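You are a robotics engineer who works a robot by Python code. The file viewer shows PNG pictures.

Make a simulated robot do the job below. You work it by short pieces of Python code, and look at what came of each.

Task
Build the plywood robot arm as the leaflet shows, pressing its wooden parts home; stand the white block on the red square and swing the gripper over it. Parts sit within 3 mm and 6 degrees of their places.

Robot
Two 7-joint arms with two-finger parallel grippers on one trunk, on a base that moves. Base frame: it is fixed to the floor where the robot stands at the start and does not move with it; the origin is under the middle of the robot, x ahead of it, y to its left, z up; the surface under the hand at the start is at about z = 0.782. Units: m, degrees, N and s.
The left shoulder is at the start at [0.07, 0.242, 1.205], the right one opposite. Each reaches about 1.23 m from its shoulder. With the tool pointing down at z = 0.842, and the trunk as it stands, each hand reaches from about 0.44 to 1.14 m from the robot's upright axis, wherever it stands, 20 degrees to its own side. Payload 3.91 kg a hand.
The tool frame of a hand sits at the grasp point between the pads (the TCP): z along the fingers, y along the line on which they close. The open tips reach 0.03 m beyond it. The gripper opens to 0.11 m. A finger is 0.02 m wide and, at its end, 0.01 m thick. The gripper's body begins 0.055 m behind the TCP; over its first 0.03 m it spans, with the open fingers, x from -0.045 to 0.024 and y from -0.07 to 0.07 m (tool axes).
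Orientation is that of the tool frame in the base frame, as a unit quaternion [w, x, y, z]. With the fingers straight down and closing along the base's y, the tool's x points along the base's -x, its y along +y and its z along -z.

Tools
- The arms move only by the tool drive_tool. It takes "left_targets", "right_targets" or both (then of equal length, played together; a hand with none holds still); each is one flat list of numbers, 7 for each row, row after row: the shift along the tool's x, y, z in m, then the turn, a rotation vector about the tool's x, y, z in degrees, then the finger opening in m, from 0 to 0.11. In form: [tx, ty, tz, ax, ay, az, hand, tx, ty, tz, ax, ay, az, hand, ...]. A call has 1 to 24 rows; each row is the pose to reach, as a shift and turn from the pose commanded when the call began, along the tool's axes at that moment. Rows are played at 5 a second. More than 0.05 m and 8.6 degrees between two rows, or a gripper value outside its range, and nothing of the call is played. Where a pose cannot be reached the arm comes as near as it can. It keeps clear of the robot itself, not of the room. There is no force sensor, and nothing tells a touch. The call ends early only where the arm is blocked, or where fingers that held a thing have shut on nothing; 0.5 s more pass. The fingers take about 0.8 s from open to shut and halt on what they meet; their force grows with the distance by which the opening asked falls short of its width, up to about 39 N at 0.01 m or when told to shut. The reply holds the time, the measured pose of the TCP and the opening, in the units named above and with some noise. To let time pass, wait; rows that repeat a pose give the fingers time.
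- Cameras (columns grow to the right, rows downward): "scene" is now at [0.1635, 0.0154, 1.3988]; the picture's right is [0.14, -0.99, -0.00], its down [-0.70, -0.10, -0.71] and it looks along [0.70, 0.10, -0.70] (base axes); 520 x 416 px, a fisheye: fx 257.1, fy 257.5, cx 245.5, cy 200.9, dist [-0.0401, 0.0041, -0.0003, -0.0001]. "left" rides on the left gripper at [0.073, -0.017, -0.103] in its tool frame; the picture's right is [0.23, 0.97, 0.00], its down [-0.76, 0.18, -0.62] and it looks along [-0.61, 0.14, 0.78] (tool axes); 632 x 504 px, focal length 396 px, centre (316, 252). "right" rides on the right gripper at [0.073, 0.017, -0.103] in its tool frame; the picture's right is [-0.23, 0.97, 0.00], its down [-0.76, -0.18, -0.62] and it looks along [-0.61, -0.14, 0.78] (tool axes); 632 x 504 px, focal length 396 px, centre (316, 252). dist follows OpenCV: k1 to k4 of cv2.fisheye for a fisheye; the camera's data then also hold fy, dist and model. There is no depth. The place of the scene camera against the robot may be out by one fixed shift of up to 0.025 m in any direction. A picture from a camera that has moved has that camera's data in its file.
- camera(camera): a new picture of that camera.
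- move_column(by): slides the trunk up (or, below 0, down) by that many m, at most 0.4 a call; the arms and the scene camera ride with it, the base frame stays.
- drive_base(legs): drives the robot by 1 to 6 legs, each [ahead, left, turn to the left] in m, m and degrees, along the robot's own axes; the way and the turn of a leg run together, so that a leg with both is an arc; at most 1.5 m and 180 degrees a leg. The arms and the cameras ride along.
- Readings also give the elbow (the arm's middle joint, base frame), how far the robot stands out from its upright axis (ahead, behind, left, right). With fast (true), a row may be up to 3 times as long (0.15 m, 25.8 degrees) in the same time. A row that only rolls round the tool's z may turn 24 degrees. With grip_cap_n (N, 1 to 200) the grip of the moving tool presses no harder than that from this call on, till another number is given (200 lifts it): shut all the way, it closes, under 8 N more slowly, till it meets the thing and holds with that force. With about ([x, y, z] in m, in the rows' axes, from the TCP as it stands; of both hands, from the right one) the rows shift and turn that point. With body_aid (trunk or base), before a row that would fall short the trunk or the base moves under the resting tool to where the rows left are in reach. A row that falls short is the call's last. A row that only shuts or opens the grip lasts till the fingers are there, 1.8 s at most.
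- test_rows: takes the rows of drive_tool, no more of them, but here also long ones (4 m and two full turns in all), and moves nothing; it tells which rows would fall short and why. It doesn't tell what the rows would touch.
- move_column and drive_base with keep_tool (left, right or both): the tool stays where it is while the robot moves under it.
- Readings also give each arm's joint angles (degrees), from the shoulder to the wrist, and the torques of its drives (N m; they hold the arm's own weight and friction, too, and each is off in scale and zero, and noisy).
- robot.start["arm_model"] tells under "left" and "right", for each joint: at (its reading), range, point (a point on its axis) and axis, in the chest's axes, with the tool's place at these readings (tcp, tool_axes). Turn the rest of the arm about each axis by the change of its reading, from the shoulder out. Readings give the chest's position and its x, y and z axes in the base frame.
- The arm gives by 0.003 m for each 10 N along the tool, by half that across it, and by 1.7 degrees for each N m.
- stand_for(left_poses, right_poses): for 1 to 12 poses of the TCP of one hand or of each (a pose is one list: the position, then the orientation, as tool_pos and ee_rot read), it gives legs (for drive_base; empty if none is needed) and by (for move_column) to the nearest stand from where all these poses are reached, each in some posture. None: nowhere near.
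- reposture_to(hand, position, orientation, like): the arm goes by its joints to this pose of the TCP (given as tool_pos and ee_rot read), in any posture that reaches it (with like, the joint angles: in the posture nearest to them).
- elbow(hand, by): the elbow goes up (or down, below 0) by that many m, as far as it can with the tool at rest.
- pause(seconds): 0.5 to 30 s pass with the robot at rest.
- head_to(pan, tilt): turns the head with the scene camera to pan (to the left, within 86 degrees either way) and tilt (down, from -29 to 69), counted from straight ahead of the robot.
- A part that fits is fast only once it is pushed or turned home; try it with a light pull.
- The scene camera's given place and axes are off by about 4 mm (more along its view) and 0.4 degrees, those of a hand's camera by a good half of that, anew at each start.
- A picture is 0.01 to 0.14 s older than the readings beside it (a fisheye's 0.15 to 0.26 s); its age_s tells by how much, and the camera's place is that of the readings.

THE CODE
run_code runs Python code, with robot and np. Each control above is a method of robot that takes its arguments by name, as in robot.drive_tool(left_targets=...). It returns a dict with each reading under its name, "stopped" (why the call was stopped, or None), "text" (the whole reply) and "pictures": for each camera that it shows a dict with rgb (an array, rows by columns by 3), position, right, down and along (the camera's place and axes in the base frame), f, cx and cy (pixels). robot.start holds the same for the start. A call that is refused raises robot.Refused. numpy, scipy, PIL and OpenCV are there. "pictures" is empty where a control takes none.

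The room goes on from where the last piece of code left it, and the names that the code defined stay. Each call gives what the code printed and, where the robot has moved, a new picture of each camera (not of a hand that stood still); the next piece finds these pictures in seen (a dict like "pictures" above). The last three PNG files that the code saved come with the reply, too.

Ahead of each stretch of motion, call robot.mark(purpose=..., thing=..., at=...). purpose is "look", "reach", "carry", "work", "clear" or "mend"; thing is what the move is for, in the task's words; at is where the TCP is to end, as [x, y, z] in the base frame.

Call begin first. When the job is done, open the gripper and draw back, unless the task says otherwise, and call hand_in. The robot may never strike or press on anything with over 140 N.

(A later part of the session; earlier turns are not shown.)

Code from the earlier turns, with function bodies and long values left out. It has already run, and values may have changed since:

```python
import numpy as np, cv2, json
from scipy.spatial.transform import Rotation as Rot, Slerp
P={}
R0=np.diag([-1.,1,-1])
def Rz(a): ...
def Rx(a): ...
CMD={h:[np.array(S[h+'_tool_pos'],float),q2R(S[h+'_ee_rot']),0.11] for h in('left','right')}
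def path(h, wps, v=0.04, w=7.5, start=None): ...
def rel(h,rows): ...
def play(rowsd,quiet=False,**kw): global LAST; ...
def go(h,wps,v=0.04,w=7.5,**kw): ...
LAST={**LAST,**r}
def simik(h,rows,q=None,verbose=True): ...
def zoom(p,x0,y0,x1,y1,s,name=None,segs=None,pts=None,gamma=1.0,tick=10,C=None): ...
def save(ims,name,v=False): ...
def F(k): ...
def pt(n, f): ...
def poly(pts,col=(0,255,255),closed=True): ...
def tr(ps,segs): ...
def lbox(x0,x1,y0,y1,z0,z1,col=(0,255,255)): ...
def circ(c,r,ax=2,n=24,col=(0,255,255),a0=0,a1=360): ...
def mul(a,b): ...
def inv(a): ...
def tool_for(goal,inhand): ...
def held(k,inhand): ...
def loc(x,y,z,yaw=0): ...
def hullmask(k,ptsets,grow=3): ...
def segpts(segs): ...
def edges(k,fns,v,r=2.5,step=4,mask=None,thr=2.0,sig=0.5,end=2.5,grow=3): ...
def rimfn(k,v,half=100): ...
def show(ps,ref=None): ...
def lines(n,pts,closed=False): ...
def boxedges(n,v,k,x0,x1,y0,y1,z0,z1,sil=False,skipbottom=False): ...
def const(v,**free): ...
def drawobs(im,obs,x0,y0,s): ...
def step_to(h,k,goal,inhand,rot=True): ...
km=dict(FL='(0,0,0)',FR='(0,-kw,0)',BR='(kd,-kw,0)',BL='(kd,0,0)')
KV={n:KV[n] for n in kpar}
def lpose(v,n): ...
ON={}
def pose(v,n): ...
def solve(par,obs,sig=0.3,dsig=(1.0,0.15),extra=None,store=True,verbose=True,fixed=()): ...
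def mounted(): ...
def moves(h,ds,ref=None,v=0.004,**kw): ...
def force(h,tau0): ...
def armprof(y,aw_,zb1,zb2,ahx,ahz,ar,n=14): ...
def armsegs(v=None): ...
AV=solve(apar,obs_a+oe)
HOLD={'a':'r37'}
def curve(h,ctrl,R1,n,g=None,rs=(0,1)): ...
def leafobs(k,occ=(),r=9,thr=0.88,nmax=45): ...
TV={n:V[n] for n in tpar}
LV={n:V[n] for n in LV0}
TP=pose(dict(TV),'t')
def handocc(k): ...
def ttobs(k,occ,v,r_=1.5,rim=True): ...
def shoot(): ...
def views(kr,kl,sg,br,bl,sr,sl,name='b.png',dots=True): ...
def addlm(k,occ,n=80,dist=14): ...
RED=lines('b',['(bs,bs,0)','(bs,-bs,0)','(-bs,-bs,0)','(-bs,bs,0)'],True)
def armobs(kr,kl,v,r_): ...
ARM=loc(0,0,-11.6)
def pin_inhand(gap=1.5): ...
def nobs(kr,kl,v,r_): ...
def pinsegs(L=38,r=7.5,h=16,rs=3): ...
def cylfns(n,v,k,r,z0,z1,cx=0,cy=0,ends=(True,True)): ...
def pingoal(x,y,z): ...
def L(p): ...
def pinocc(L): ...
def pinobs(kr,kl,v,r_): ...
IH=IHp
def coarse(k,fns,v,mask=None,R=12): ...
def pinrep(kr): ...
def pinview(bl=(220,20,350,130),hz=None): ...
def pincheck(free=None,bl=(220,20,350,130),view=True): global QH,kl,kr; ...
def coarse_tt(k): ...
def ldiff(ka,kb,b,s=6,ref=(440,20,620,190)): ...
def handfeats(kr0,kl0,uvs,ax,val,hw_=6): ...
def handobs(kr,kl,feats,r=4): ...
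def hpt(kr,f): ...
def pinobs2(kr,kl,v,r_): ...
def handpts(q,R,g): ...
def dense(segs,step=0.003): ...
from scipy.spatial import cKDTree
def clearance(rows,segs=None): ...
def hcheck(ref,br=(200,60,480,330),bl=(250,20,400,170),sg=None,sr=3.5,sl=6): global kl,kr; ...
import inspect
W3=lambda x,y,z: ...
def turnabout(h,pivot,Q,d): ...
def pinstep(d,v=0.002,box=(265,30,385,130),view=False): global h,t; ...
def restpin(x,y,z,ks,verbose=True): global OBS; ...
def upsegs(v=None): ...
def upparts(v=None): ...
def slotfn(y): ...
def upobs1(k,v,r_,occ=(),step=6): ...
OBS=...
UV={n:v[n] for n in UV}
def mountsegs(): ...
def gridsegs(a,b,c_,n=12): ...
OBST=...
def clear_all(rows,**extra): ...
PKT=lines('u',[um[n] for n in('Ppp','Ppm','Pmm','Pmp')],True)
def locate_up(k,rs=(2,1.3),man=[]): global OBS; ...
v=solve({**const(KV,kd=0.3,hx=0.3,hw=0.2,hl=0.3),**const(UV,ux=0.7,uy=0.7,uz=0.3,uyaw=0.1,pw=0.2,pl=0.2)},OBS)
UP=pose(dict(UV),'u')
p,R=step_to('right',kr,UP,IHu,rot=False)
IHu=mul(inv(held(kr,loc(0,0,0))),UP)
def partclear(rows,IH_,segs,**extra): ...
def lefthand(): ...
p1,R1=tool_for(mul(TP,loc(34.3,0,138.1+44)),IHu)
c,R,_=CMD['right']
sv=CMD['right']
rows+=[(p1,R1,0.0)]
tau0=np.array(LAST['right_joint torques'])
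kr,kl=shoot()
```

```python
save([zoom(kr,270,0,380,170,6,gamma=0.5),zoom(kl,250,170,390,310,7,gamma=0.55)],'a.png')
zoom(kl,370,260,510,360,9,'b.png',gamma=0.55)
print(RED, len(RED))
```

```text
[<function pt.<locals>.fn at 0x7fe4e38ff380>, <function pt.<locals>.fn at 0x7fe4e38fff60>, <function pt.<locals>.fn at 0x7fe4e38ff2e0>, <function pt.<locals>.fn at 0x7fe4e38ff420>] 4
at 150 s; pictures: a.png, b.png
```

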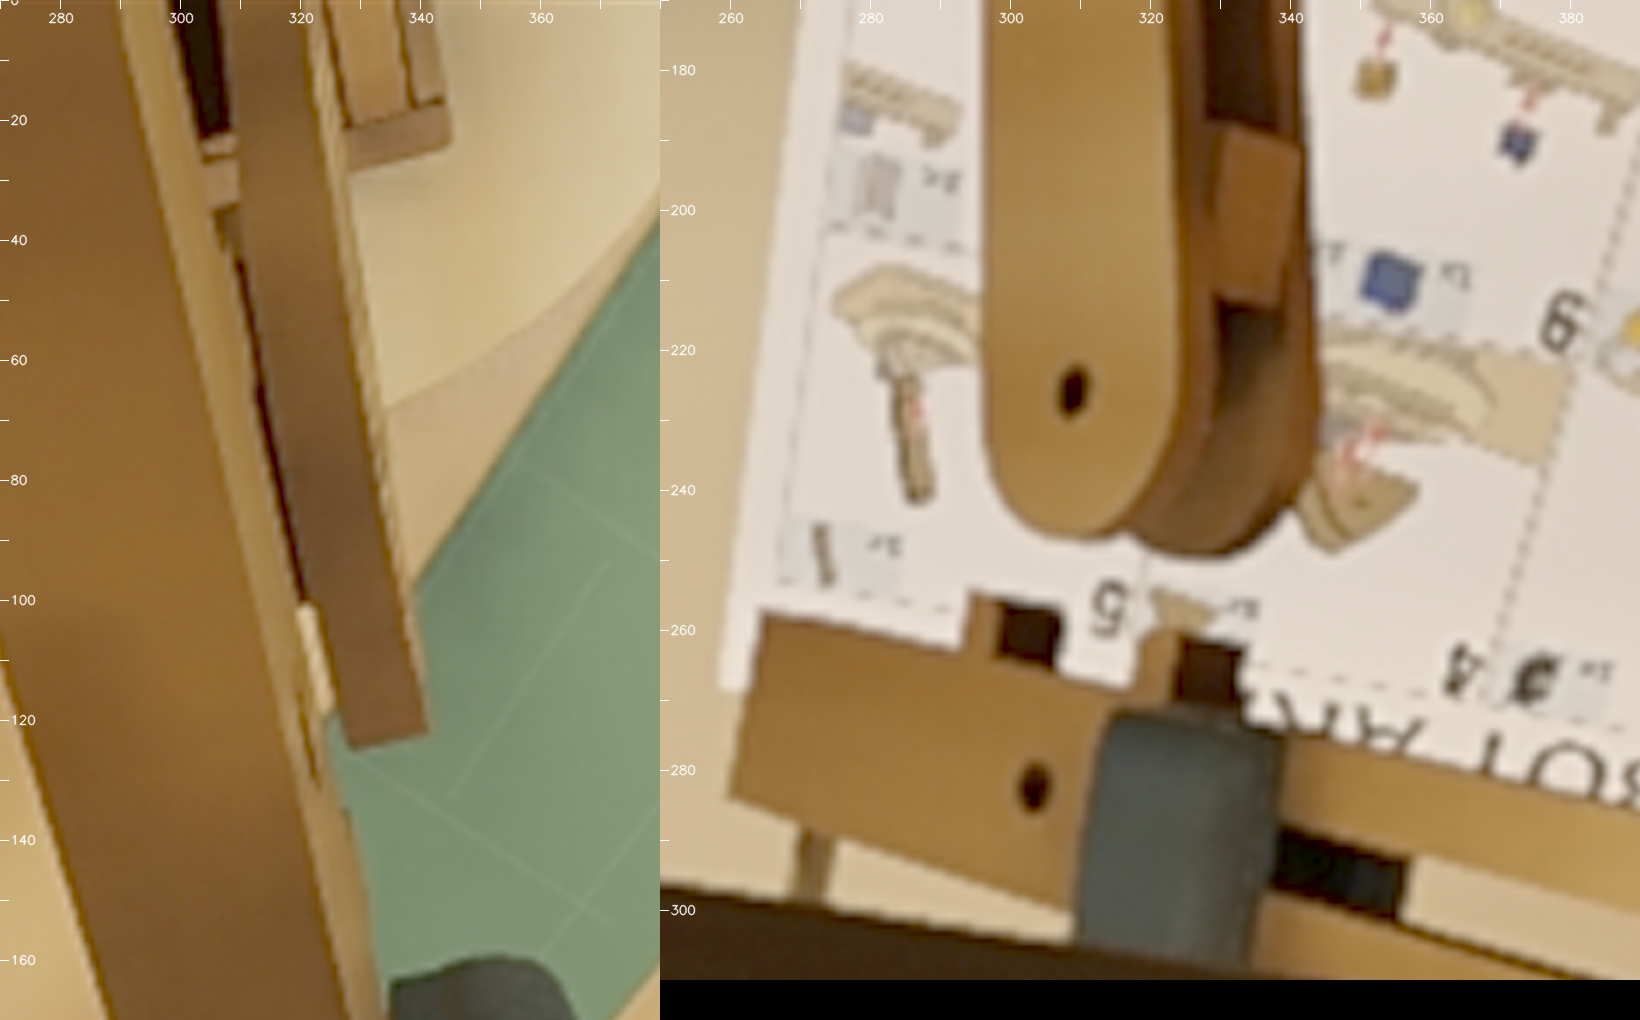

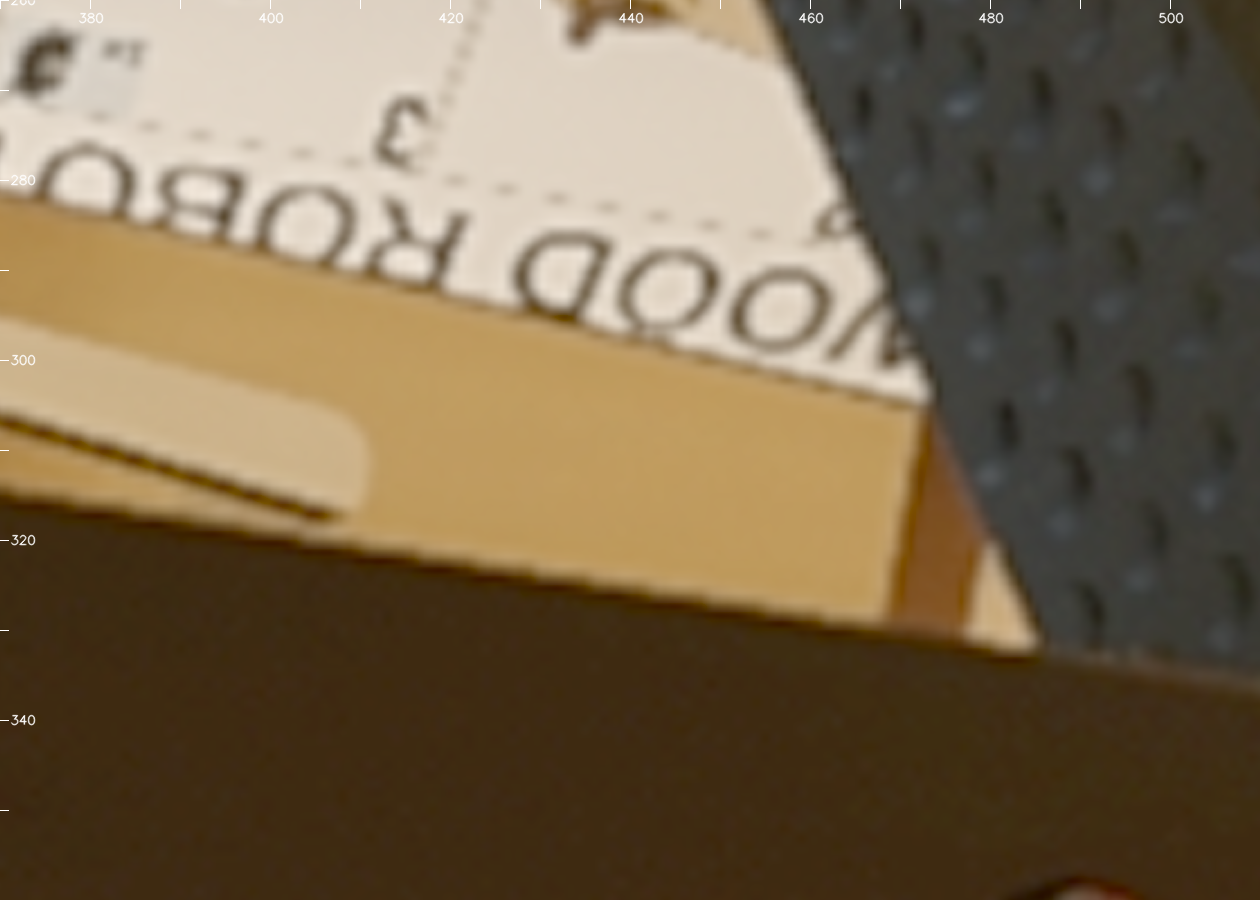

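```python
UV_rack=dict(UV)
ON['f']='t'
FV=dict(fx=34.26,fy=0,fz=138.2,fyaw=0,frx=0,fry=0,gi=6.6,at_=10.84,ar=17.13,hr=3.3,sx=12,sz=-13)
def fprof(y,ar): return armprof(y,AV['aw_'],AV['zb1'],AV['zb2'],AV['ahx'],AV['ahz'],ar,n=28)[1:-2]-[AV['ahx'],0,AV['ahz']]
def ffn(y,sl): return pt('f',f'fprof({y},ar)[{sl}]')
FHOLE=pt('f','circ((0,at_,0),hr,1,16)')
FE=dict(out=ffn('at_',':'),inF=ffn('gi','0:10'),inR=ffn('-gi','0:12'),outR=ffn('-at_','0:13'),topO=ffn('at_','6:'),topI=ffn('gi','6:'))
SAD=lines('f',['(sx,gi,sz-12)','(sx,gi,sz)','(sx,-gi,sz)','(sx,-gi,sz-12)'])
def forksegs(v=None):
    v=v or FV
    return sum([poly(fprof(y,v['ar'])) for y in(v['at_'],v['gi'],-v['gi'],-v['at_'])],[])+lbox(-v['sx'],v['sx'],-v['gi'],v['gi'],v['sz']-16,v['sz'])+poly(circ((0,v['at_'],0),3.3,1,12))
def silfn(k,v):
    p,R=pose(dict(v),'f'); o=R.T@(F(k)['position']-p)*1000; a=np.arctan2(o[2],o[0])-np.arccos(v['ar']/np.hypot(o[0],o[2]))
    return pt('f',f'[(ar*{np.cos(a)},gi,ar*{np.sin(a)}),(ar*{np.cos(a)},at_,ar*{np.sin(a)})]')
def upcheck(free=dict(ux=0.15,uy=0.05,uz=0.15,uyaw=0.03,urx=0.05,ury=0.15),ffree={},rs=(2.5,1.3),view=True,new=True,verbose=False):
    global kr,kl,UH,FV,TP,OBS,IH
    if new: kr,kl=shoot()
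    HOLD.clear(); HOLD['u']=kr; v={**TV,**LV,**FV,**UH}
    coarse(kr,RED+[rimfn(kr,TV,110),FE['topO'],FE['topI']],dict(v),mask=hullmask(kr,[segpts(tr(pose(dict(v),'u'),lbox(-40,140,-6,6,-13,13)))]),R=7)
    lo=None
    for r_ in rs:
        ps=pose(dict(v),'u'); fp=pose(dict(v),'f'); parts=[segpts(tr(ps,s_)) for s_ in upparts()]; body=[segpts(tr(ps,lbox(-40,140,-5.9,5.9,-13,13)))]+parts[3:5]
        fr=[segpts(tr(fp,poly(fprof(v['at_'],v['ar']))+poly(fprof(v['gi'],v['ar']))))]
        if lo is None:
            lo=leafobs(kl,mounted()+parts+handocc(kr)+[segpts(tr(TP,lbox(-70,70,-70,70,-20,0)))],nmax=30); solve(const(v),lo,verbose=False)
        o=lo+ttobs(kr,mounted()+body,v,r_)+ttobs(kl,mounted(),v,r_,False)
        for k in(kr,kl): o+=edges(k,RED,dict(v),r=r_,step=8,thr=10,sig=0.3)
        o+=edges(kr,[FE['topO'],FE['topI']],dict(v),r=min(r_,2),step=5,thr=5,sig=0.3,mask=hullmask(kr,body,2))+edges(kr,[silfn(kr,v)],dict(v),r=r_,step=2,end=2,thr=8,sig=0.3,mask=hullmask(kr,body,1),grow=1)
        o+=edges(kr,[pt('u',f'[(-25,{y},uh),(20,{y},uh)]') for y in('ut','-ut')],dict(v),r=min(r_,2),step=8,thr=4,sig=0.3)
        hm=handocc(kr)
        o+=edges(kl,[FE['out']],dict(v),r=r_,step=5,thr=6,sig=0.35,mask=hullmask(kl,hm+mounted()[2:3],1))+edges(kl,[FHOLE],dict(v),r=min(r_,2),step=2,end=0.5,thr=8,sig=0.35)
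        o+=edges(kl,[FE['outR']],dict(v),r=r_,step=5,thr=6,sig=0.35,mask=hullmask(kl,hm+parts+mounted()[1:3],2))
        o+=edges(kl,SAD,dict(v),r=min(r_,2),step=3,end=1.5,thr=4,sig=0.4,mask=hullmask(kl,hm+parts+fr,1))
        o+=upobs1(kl,v,r_,fr+hm,step=4)
        OBS=o
        v=solve({**const(TV,tyaw=0.5),**const(LV),**const(FV,**ffree),**const(UH,**free)},OBS,verbose=verbose and r_==rs[-1])
        TP=pose({k:v[k] for k in TV},'t')
    TV['tyaw']=v['tyaw']; UH={k:v[k] for k in UH}; FV={k:v[k] for k in FV}; IH=lpose(UH,'u'); fp=pose(dict(v),'f')
    print('tyaw %.2f'%TV['tyaw'],'in hand',np.round([UH[n] for n in('ux','uy','uz','uyaw','urx','ury')],2),np.round(P[kr]['delta'],2)); print('arm in fork:',end=' '); show(held(kr,IH),fp)
    if view: views(kr,kl,tr(held(kr,IH),upsegs())+tr(fp,forksegs()),(240,0,380,190),(255,170,385,310),5,7)
    return mul(inv(fp),held(kr,IH))
e_=Rot.from_matrix(IHu[1]).as_euler('ZYX',degrees=True)
UH={**UV,**dict(ux=IHu[0][0]*1000,uy=IHu[0][1]*1000,uz=IHu[0][2]*1000,uyaw=e_[0],ury=e_[1],urx=e_[2])}
E=upcheck(free=dict(ux=0.5,uy=0.2,uz=0.5,uyaw=0.15,urx=0.1,ury=0.3),ffree=dict(fx=0.4,fy=0.4,fz=0.3,gi=0.5,at_=0.1,ar=0.15,hr=0.3,sx=0.7,sz=0.7),new=False,verbose=True)
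```

```text
tyaw=152.00±0.09, fx=34.48±0.19, fy=0.10±0.18, fz=138.19±0.15, gi=6.15±0.12, at_=11.23±0.06, ar=17.00±0.08, hr=2.84±0.12, sx=11.89±0.25, sz=-13.27±0.21, ux=-29.99±0.22, uy=-0.10±0.04, uz=-18.30±0.20, uyaw=0.04±0.07, urx=-0.07±0.11, ury=-0.01±0.08 | n 358 rms px 0.27
   l79 [-0.21 -0.57  1.68 -0.06  0.11  0.19]
   r79 [0.25 0.04 0.74 0.01 0.01 0.02]
tyaw 152.00 in hand [-29.99  -0.1  -18.3    0.04  -0.07  -0.01] [0.25 0.04 0.74 0.01 0.01 0.02]
arm in fork: [-0.48  0.05 44.97] ypr [ 0.27  0.1  -0.21]
at 150 s; pictures: b.png
```

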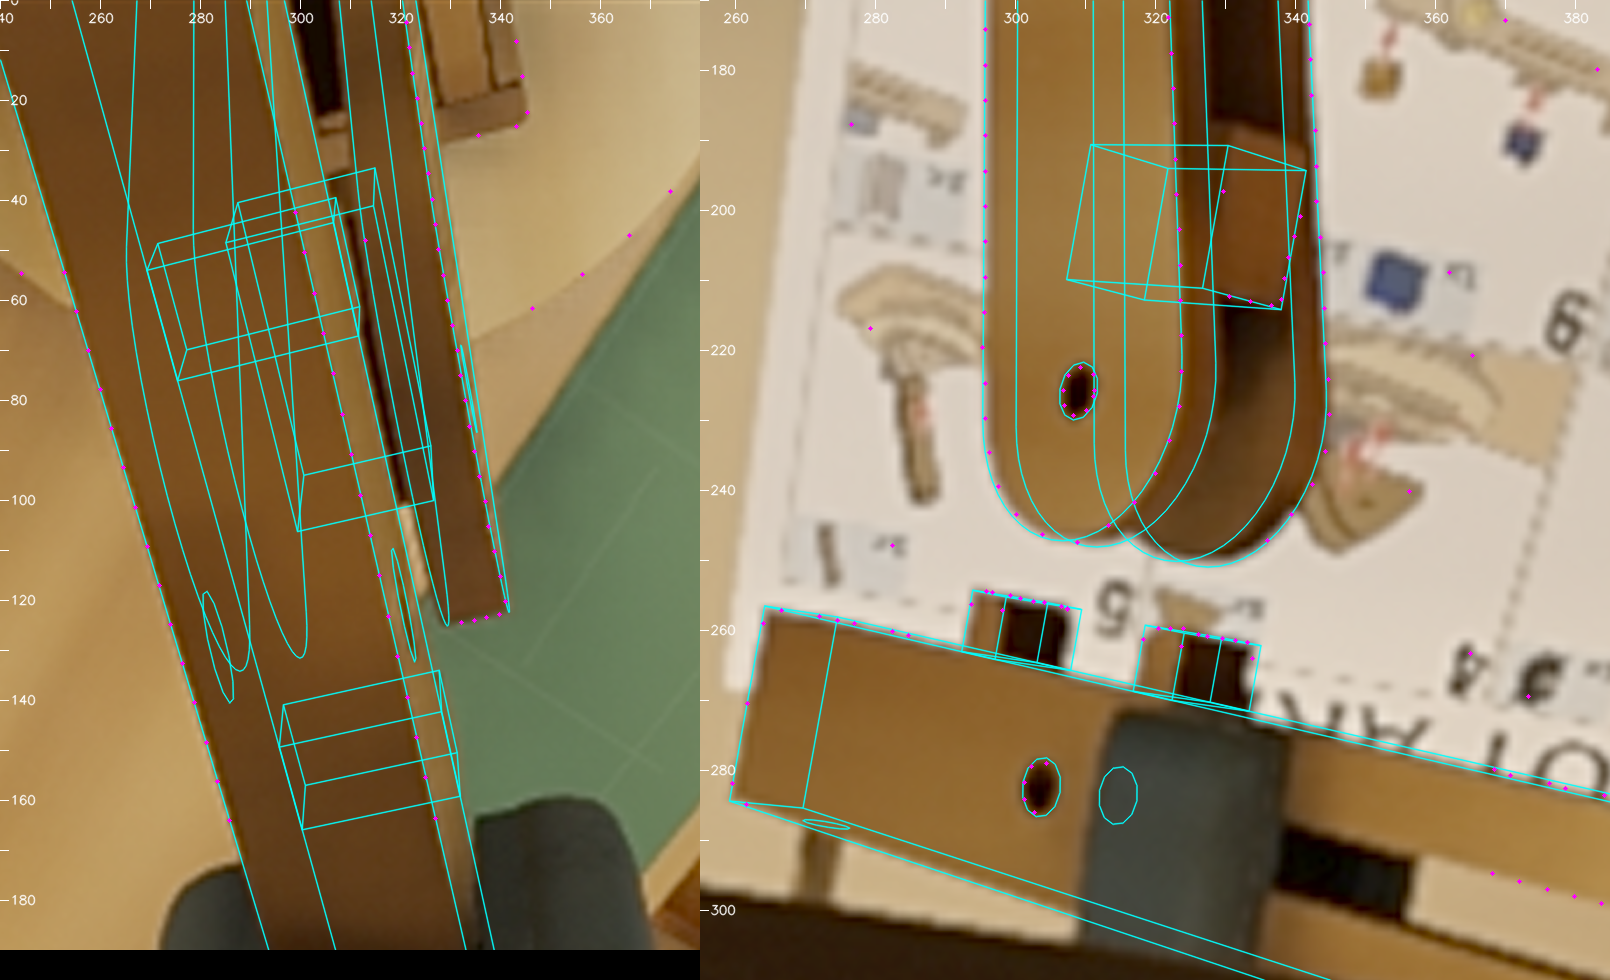

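```python
src=inspect.getsource(upcheck).replace("o+=edges(kr,[FE['topO'],FE['topI']],dict(v),r=min(r_,2),step=5,thr=5,sig=0.3,mask=hullmask(kr,body,2))","o+=edges(kr,[FE['topO'],FE['topI']],dict(v),r=min(r_,1.2),step=4,thr=4,sig=0.3,mask=hullmask(kr,body,0))")
UPSRC=src; exec(src)
E=upcheck(free=dict(ux=0.3,uy=0.1,uz=0.3,uyaw=0.1,urx=0.1,ury=0.2),ffree=dict(fx=0.3,fy=0.3,fz=0.3,gi=0.5,at_=0.2,ar=0.15,sx=0.5,sz=0.5),new=False,verbose=True,view=False)
fp=pose({**TV,**FV},'f')
save([drawobs(zoom(kr,295,40,350,135,10,gamma=0.5,segs=tr(held(kr,IH),upsegs()[:12])+tr(fp,poly(fprof(FV['gi'],FV['ar']))+poly(fprof(FV['at_'],FV['ar'])))),[o for o in OBS if o[0]==kr],295,40,10),zoom(kr,295,40,350,135,10,gamma=0.5),zoom(kl,285,225,350,280,11,gamma=0.55)],'a.png')
```

```text
tyaw=152.04±0.07, fx=34.47±0.16, fy=0.07±0.15, fz=138.21±0.16, gi=5.79±0.06, at_=11.29±0.05, ar=16.97±0.07, sx=12.04±0.21, sz=-13.30±0.23, ux=-30.16±0.19, uy=-0.11±0.04, uz=-18.27±0.17, uyaw=0.05±0.06, urx=-0.12±0.10, ury=-0.03±0.07 | n 395 rms px 0.26
   l79 [-0.18 -0.62  1.69 -0.05  0.12  0.19]
   r79 [ 0.24 -0.04  0.68  0.02  0.01  0.01]
tyaw 152.04 in hand [-30.16  -0.11 -18.27   0.05  -0.12  -0.03] [ 0.24 -0.04  0.68  0.02  0.01  0.01]
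arm in fork: [-0.66  0.09 44.92] ypr [ 0.23  0.07 -0.26]
at 150 s; pictures: a.png
```

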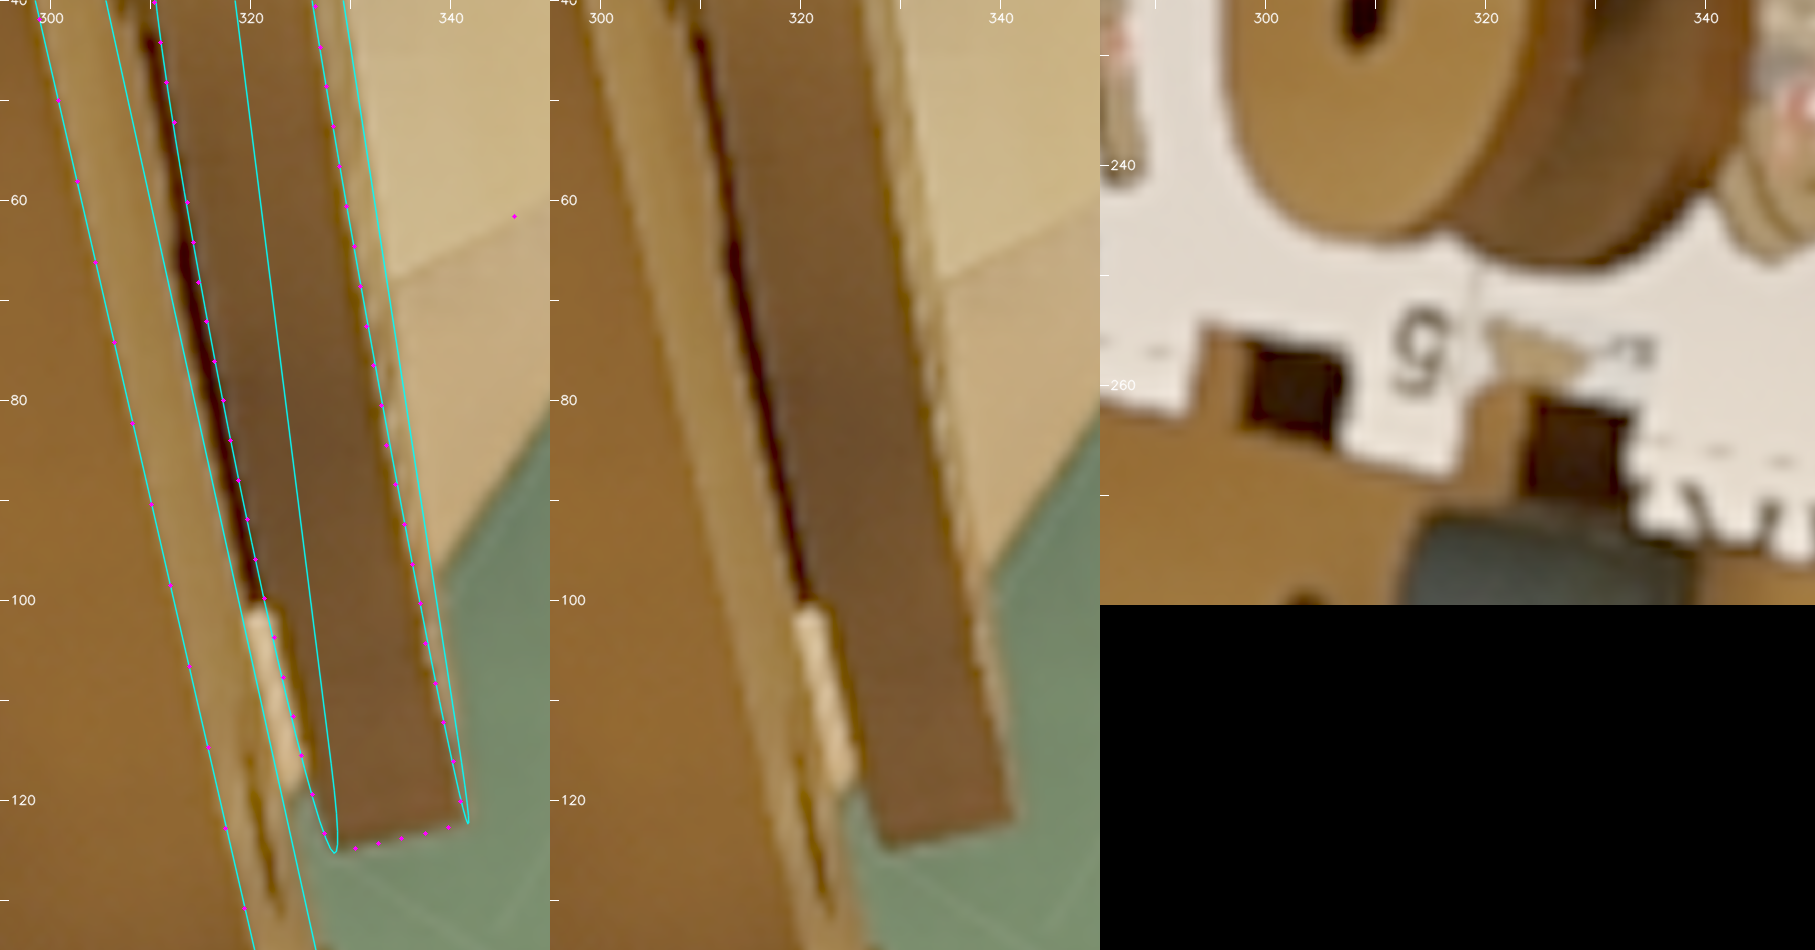

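```python
FV.update(fy=FV['fy']-0.25,gi=FV['gi']+0.25,at_=FV['at_']+0.25)
FE['outR']=ffn('-11.0','0:13')
w=turnabout('right',held(kr,IH)[0],TP[1]@Rz(-0.2)@Rx(0.15)@TP[1].T,(0.65,-0.35,-5))
go('right',[w,(w[0]-[0,0,0.006],None,None)],v=0.006); force('right',tau0)
E=upcheck()
```

```text
right pos [0.595  0.3909 1.0363] err mm [ 0.3 -1.8  0.5] rot err [ 0.19 -0.28  0.19] grip 0.0114 
   q [62.9, 16.7, -73.6, 93.2, 63.8, -98.3, -31.0] tau [50.75, -7.63, 17.47, 11.71, -0.13, -0.26, 0.61] t 151.8
force by hand (turntable axes) [ 1.1  0.3 -0.1]
tyaw 152.06 in hand [-30.15  -0.12 -18.13   0.05  -0.14  -0.1 ] [ 0.42  1.8   2.26  0.15 -0.01  0.08]
arm in fork: [-0.31  0.39 34.43] ypr [ 0.16  0.02 -0.31]
at 152 s; pictures: scene, right, b.png
```

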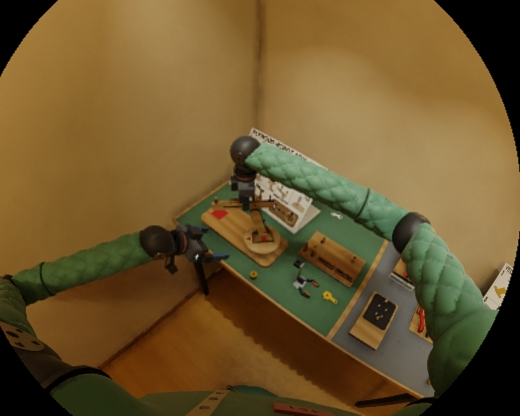

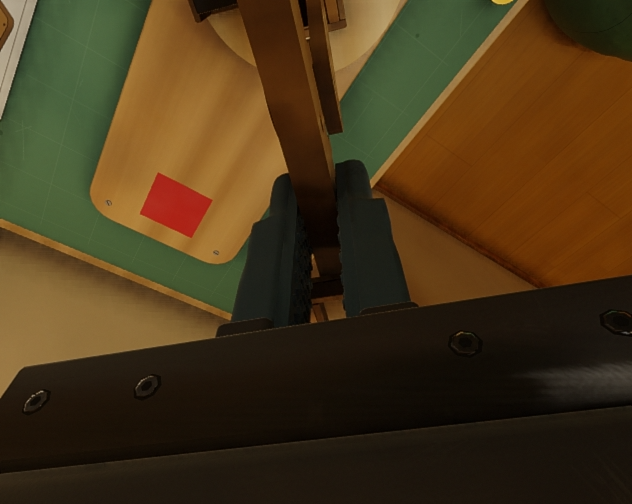

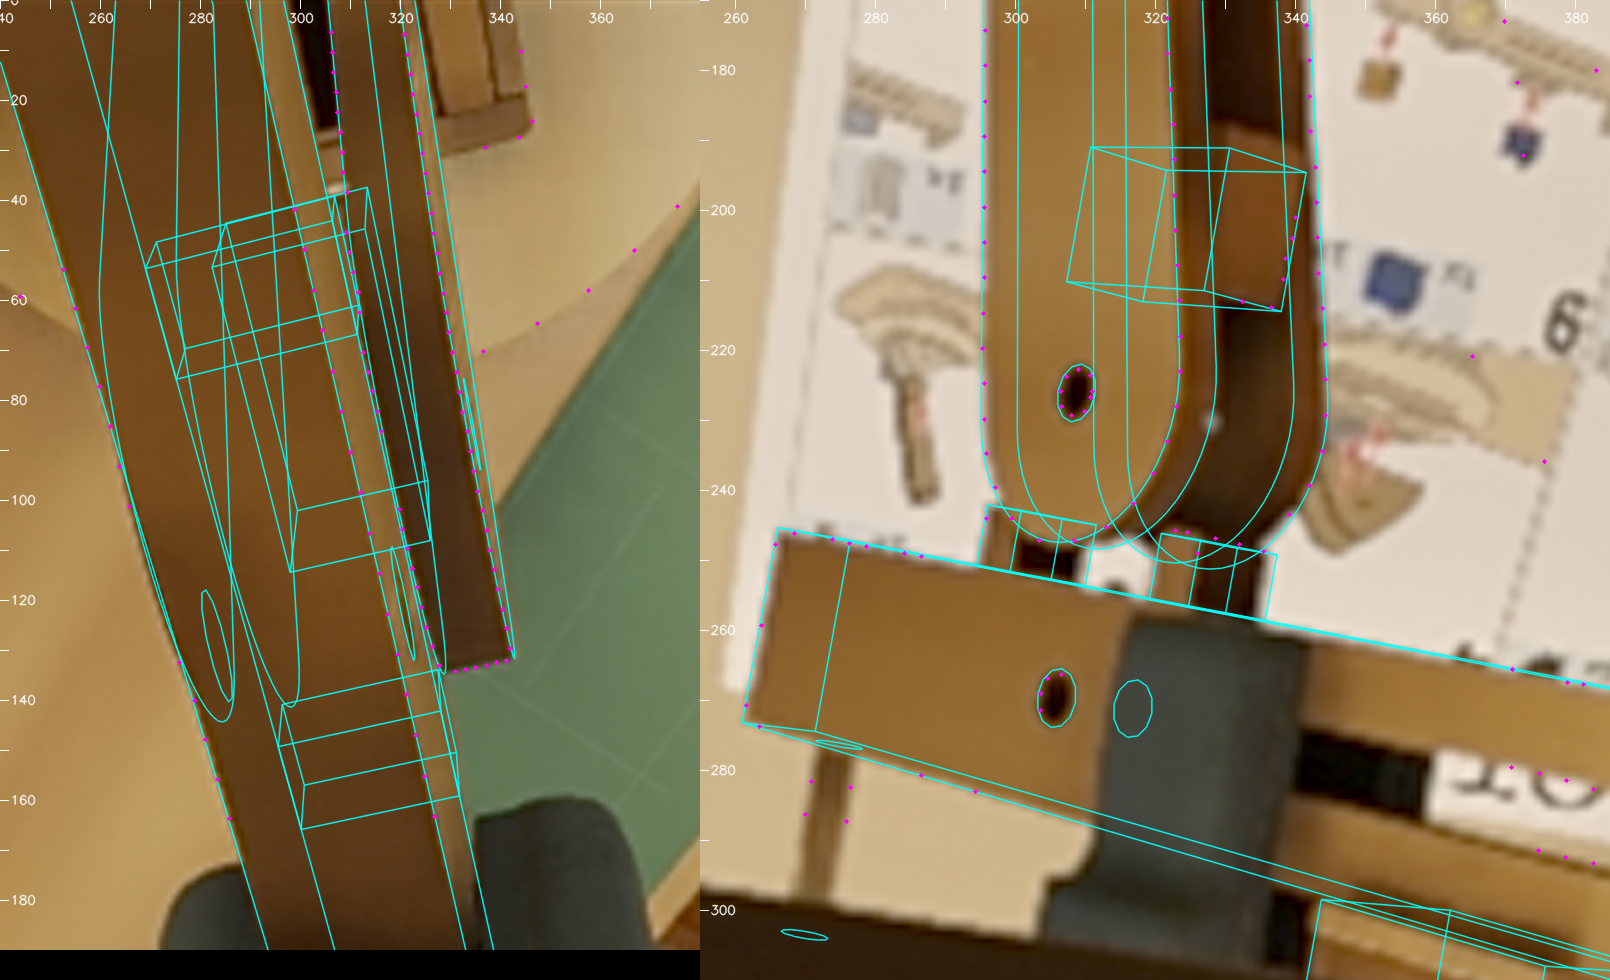

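```python
def upstep(d,v=0.003,view=True):
    global E
    moves('right',d,v=v); f=force('right',tau0); E=upcheck(view=view); return f
upstep([(0.3,-0.5,-1.5),(0.3,-0.5,-6)])
```

```text
right pos [0.5953 0.3932 1.0314] err mm [ 0.6 -0.1  1.6] rot err [ 0.19 -0.28  0.19] grip 0.0114 
   q [62.7, 16.6, -73.8, 92.8, 63.5, -97.9, -31.3] tau [50.82, -8.09, 16.54, 11.88, -0.31, -0.28, 0.58] t 152.8
force by hand (turntable axes) [ 1.  -0.2 -1. ]
tyaw 152.22 in hand [-30.36  -0.13 -18.07   0.05  -0.13  -0.11] [ 0.02  1.26  2.09  0.07 -0.02  0.03]
arm in fork: [-0.92 -0.44 28.95] ypr [-0.07 -0.06 -0.2 ]
at 153 s; pictures: scene, right, b.png
```

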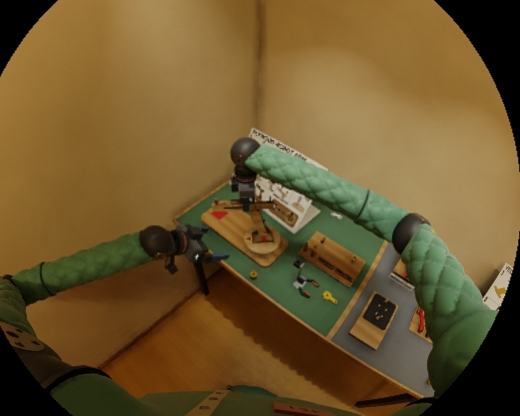

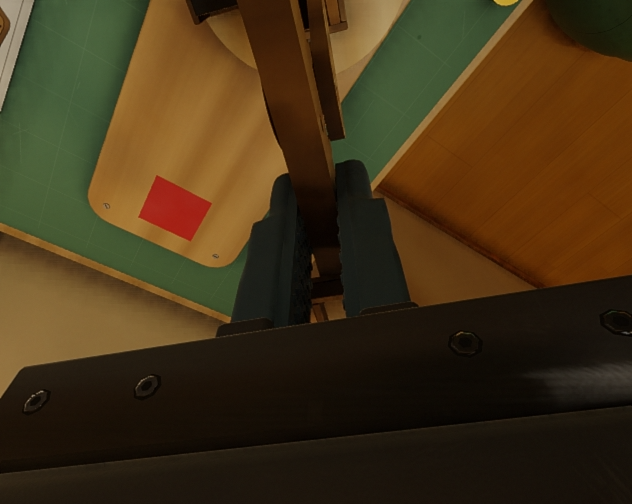

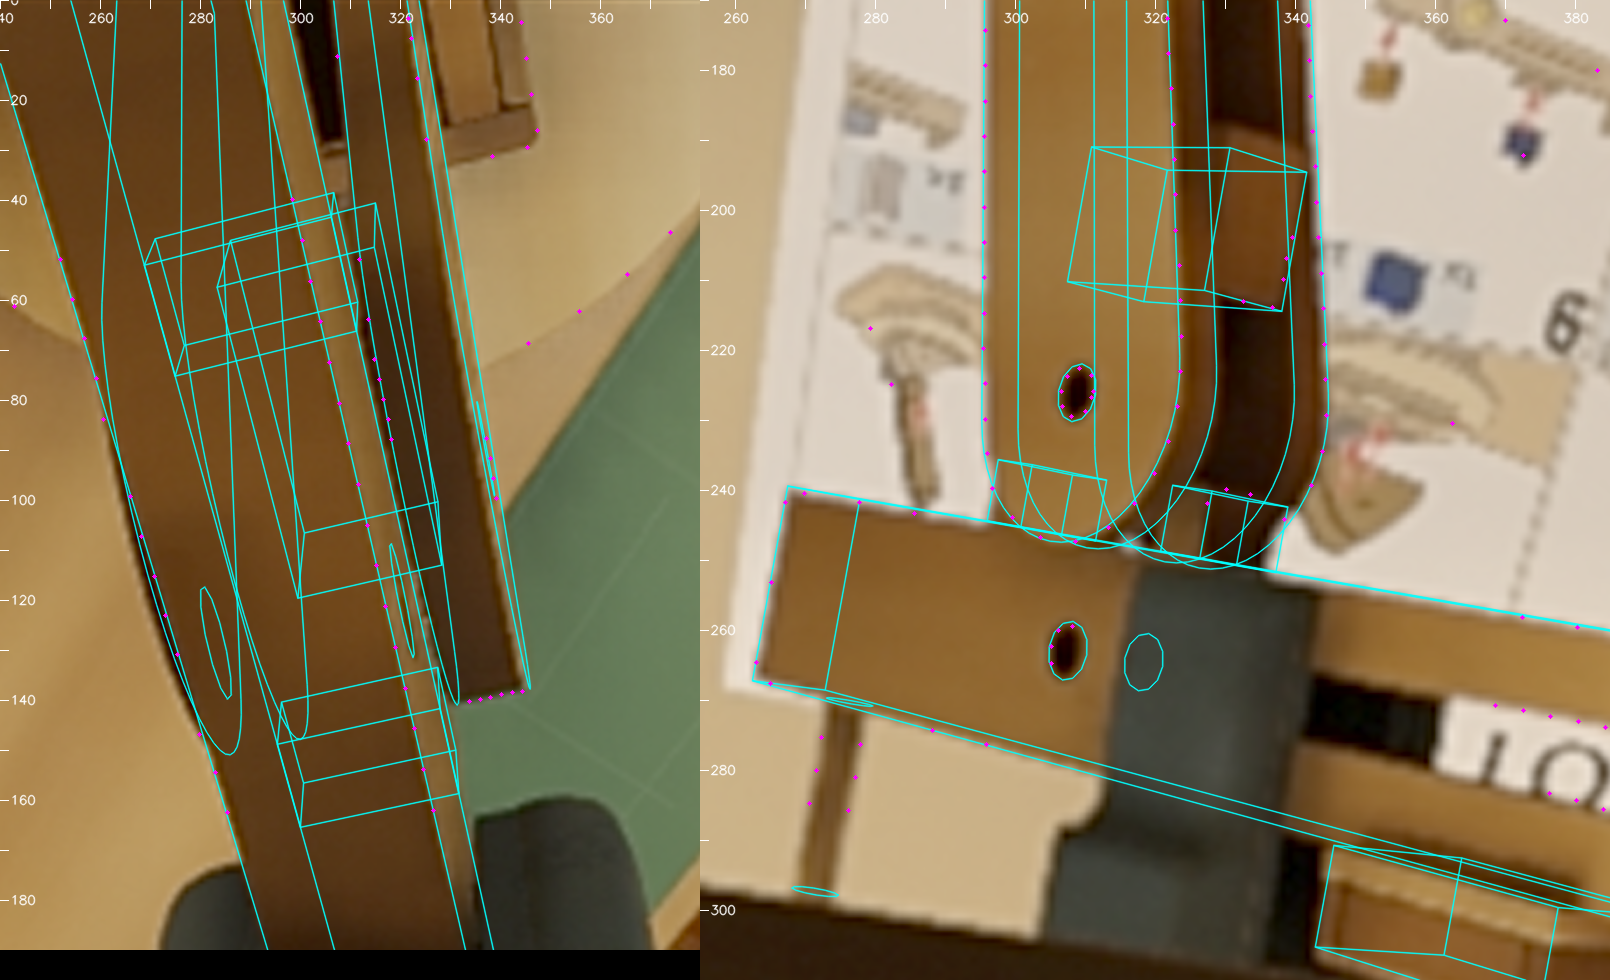

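```python
FE['topR']=ffn('-at_','6:')
src=UPSRC.replace("o+=edges(kr,[FE['topO'],FE['topI']],dict(v),r=min(r_,1.2),step=4,thr=4,sig=0.3,mask=hullmask(kr,body,0))",
 "o+=edges(kr,[FE['topO']],dict(v),r=r_,step=4,thr=4,sig=0.3)+edges(kr,[FE['topR']],dict(v),r=min(r_,1.5),step=3,thr=4,sig=0.3,mask=hullmask(kr,body,1))")
src=src.replace("o+=edges(kr,[pt('u',f'[(-25,{y},uh),(20,{y},uh)]') for y in('ut','-ut')],dict(v),r=min(r_,2),step=8,thr=4,sig=0.3)",
 "o+=edges(kr,[pt('u',f'[(-25,{y},uh),(20,{y},uh)]') for y in('ut','-ut')],dict(v),r=min(r_,1.5),step=6,thr=4,sig=0.3,mask=hullmask(kr,[segpts(tr(fp,poly(circ((0,s_*v['at_'],0),17,1,24))+poly(circ((0,s_*v['gi'],0),17,1,24)))) for s_ in(1,-1)],2))")
UPSRC=src; exec(src)
E=upcheck(new=False,rs=(3,2,1.3),ffree=dict(fy=0.3,at_=0.3),verbose=True)
```

```text
tyaw=151.99±0.07, fy=-0.19±0.14, at_=11.49±0.10, ux=-30.30±0.13, uy=-0.12±0.02, uz=-18.12±0.13, uyaw=0.04±0.03, urx=-0.13±0.05, ury=-0.17±0.07 | n 343 rms px 0.28
   l81 [-0.1  -0.79  1.61 -0.03  0.09  0.19]
   r81 [-0.33  1.16  2.12  0.09 -0.11  0.09]
tyaw 151.99 in hand [-30.3   -0.12 -18.12   0.04  -0.13  -0.17] [-0.33  1.16  2.12  0.09 -0.11  0.09]
arm in fork: [-0.74 -0.14 28.9 ] ypr [ 0.22 -0.05 -0.27]
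at 153 s; pictures: b.png
```

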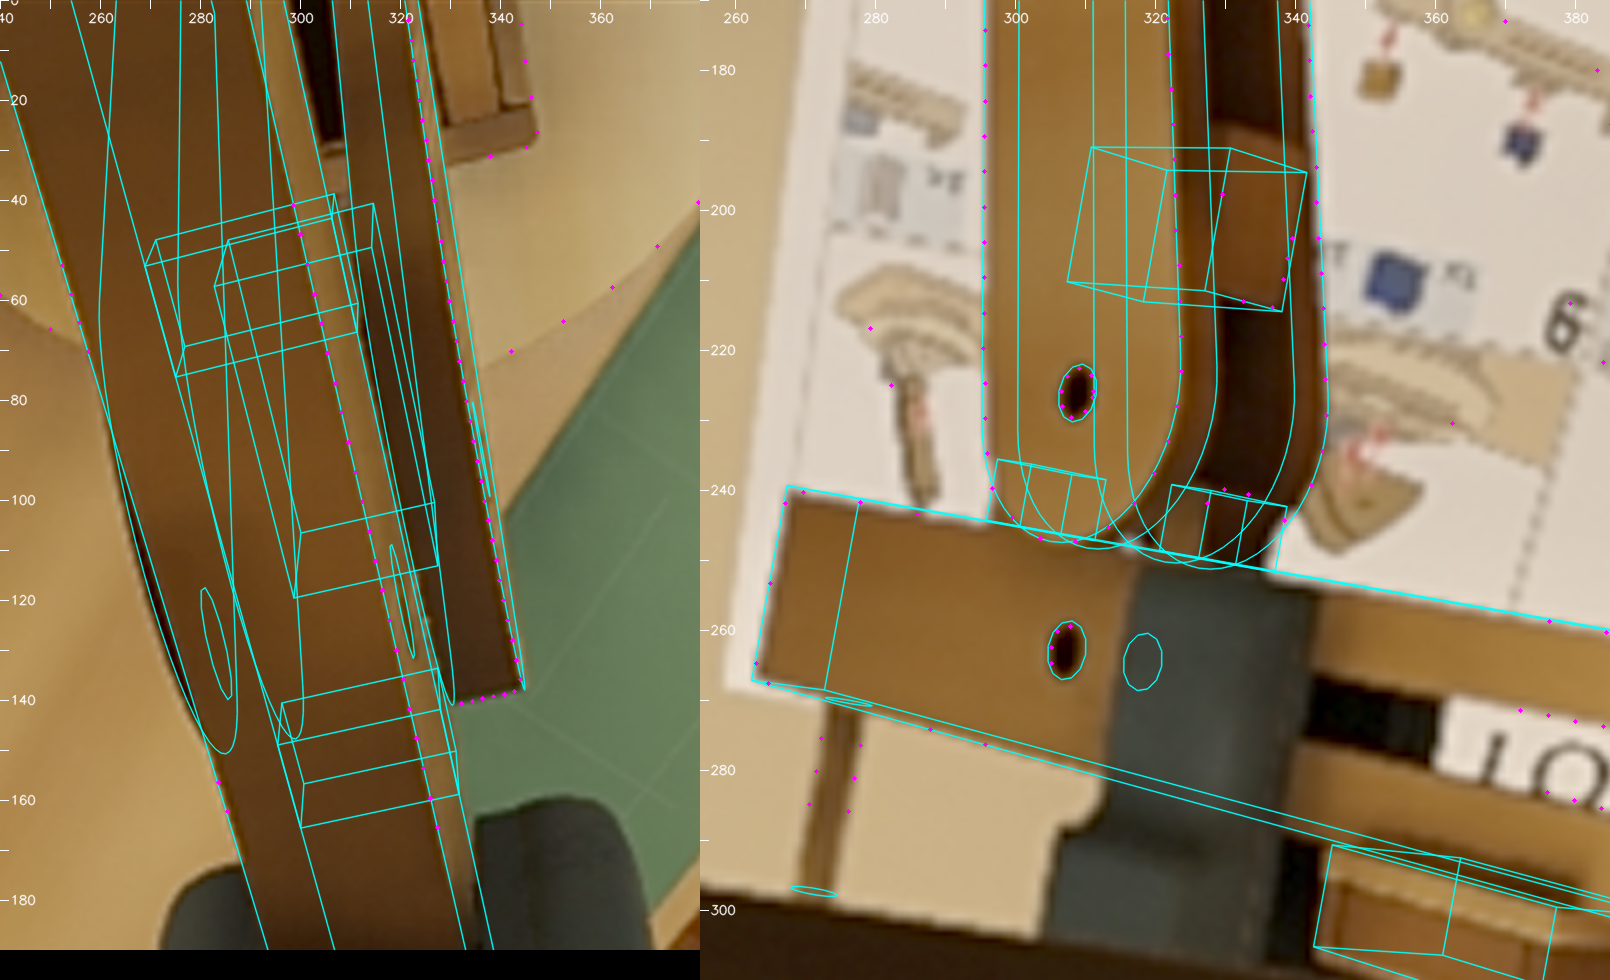

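```python
moves('right',[(0.2,0,-1.8)],v=0.003); f=force('right',tau0)
if f[2]>-3.5:
    upstep([(0.5,0.05,-17.5)],v=0.005)
else: E=upcheck(rs=(3,2,1.3))
```

```text
right pos [0.596  0.3925 1.0279] err mm [ 1.5 -0.9 -0.1] rot err [ 0.19 -0.28  0.19] grip 0.0114 
   q [62.6, 16.6, -73.9, 92.7, 63.4, -97.8, -31.3] tau [51.26, -7.85, 17.58, 12.03, -0.33, -0.21, 0.62] t 153.3
force by hand (turntable axes) [ 1.  -0.6  0.2]
right pos [0.5931 0.3925 1.0105] err mm [-1.  -1.1 -0. ] rot err [ 0.19 -0.28  0.19] grip 0.0114 
   q [61.8, 16.4, -74.4, 92.0, 62.5, -96.8, -31.6] tau [50.89, -8.01, 16.79, 12.19, -0.16, -0.18, 0.57] t 154.5
force by hand (turntable axes) [ 1.5  0.1 -0.6]
tyaw 151.98 in hand [-30.21  -0.1  -18.05   0.04  -0.14   0.19] [-0.08  0.07  2.74  0.09 -0.04  0.01]
arm in fork: [ 1.53  0.05 10.21] ypr [ 0.22  0.29 -0.29]
at 155 s; pictures: scene, right, b.png
```

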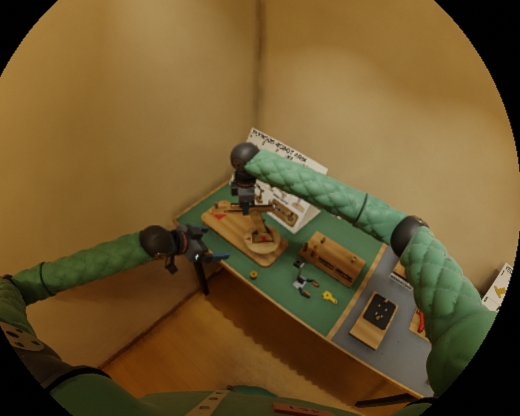

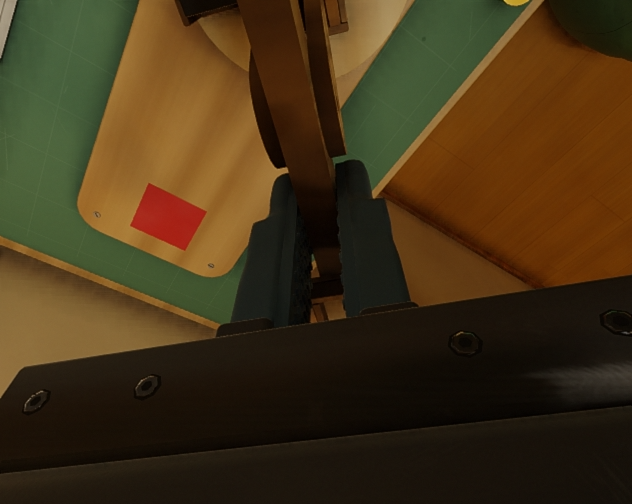

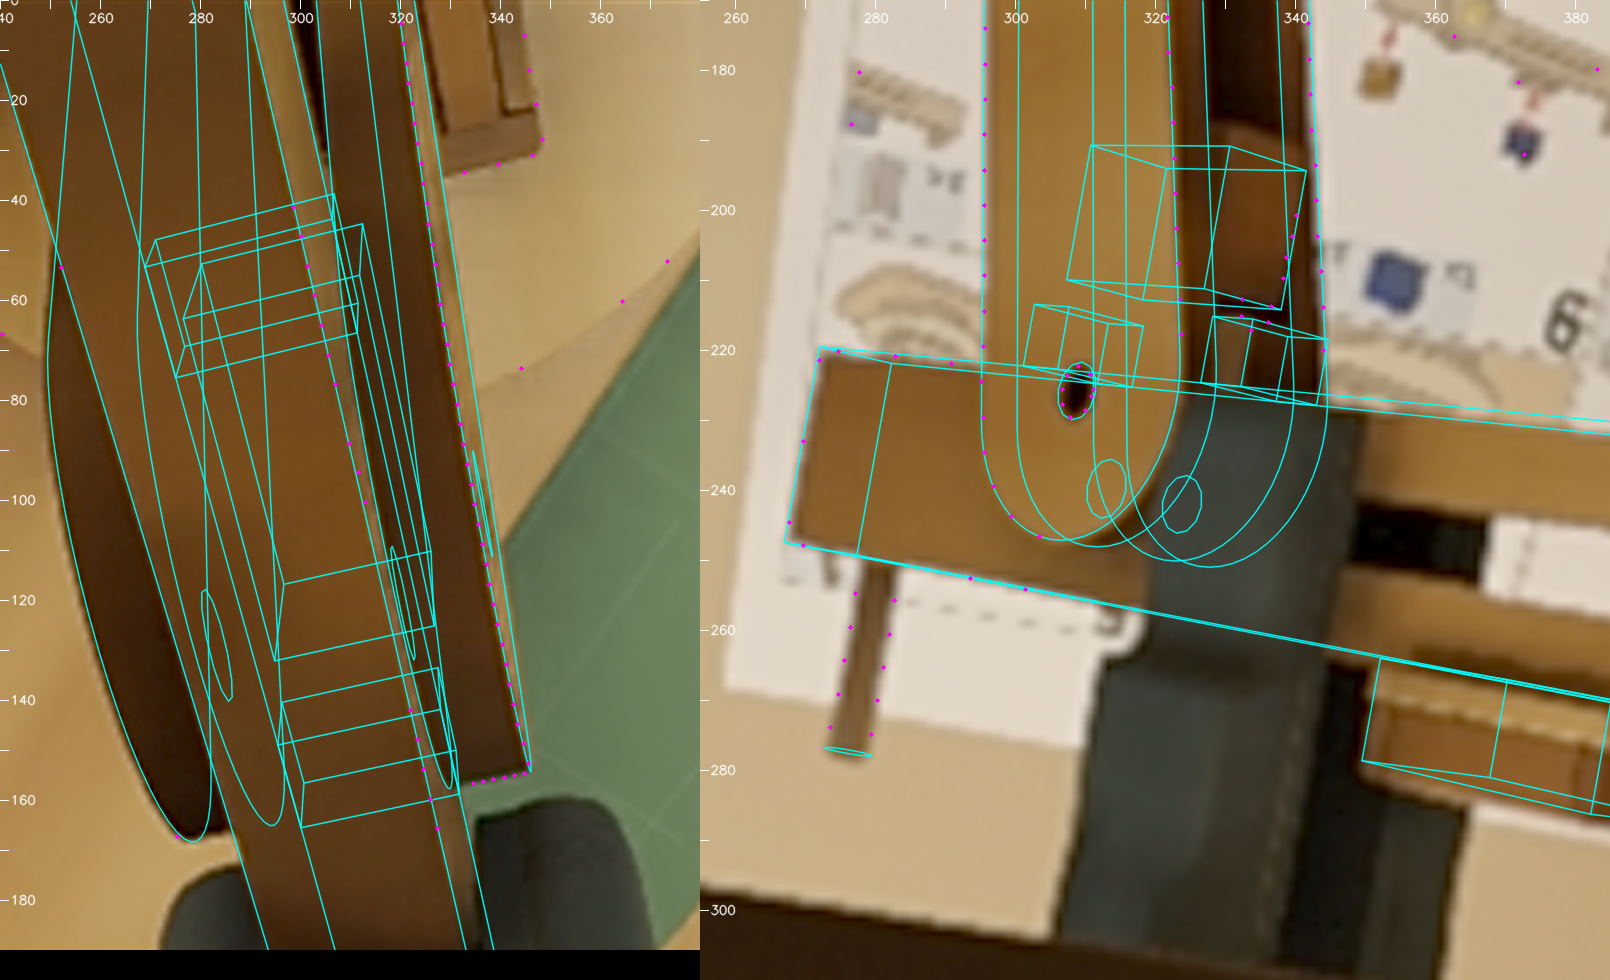

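```python
upstep([(-1.5,0,-1.2)])
drawobs_=drawobs(zoom(kl,340,200,500,330,7,gamma=0.6,segs=tr(held(kr,IH),upsegs())),[o for o in OBS if o[0]==kl],340,200,7); save([drawobs_],'a.png')
```

```text
right pos [0.5944 0.3922 1.01  ] err mm [-1.  -0.7  0.7] rot err [ 0.19 -0.28  0.19] grip 0.0114 
   q [61.7, 16.5, -74.5, 91.9, 62.4, -96.6, -31.8] tau [50.27, -8.21, 16.21, 11.64, -0.44, -0.23, 0.76] t 155.0
force by hand (turntable axes) [ 1.  -0.9 -2. ]
tyaw 152.00 in hand [-30.39  -0.11 -18.18   0.05  -0.15   0.23] [ 1.16 -0.42  1.72  0.16  0.09  0.04]
arm in fork: [ 0.08 -0.34  7.07] ypr [ 0.14  0.22 -0.4 ]
at 155 s; pictures: scene, b.png, a.png
```

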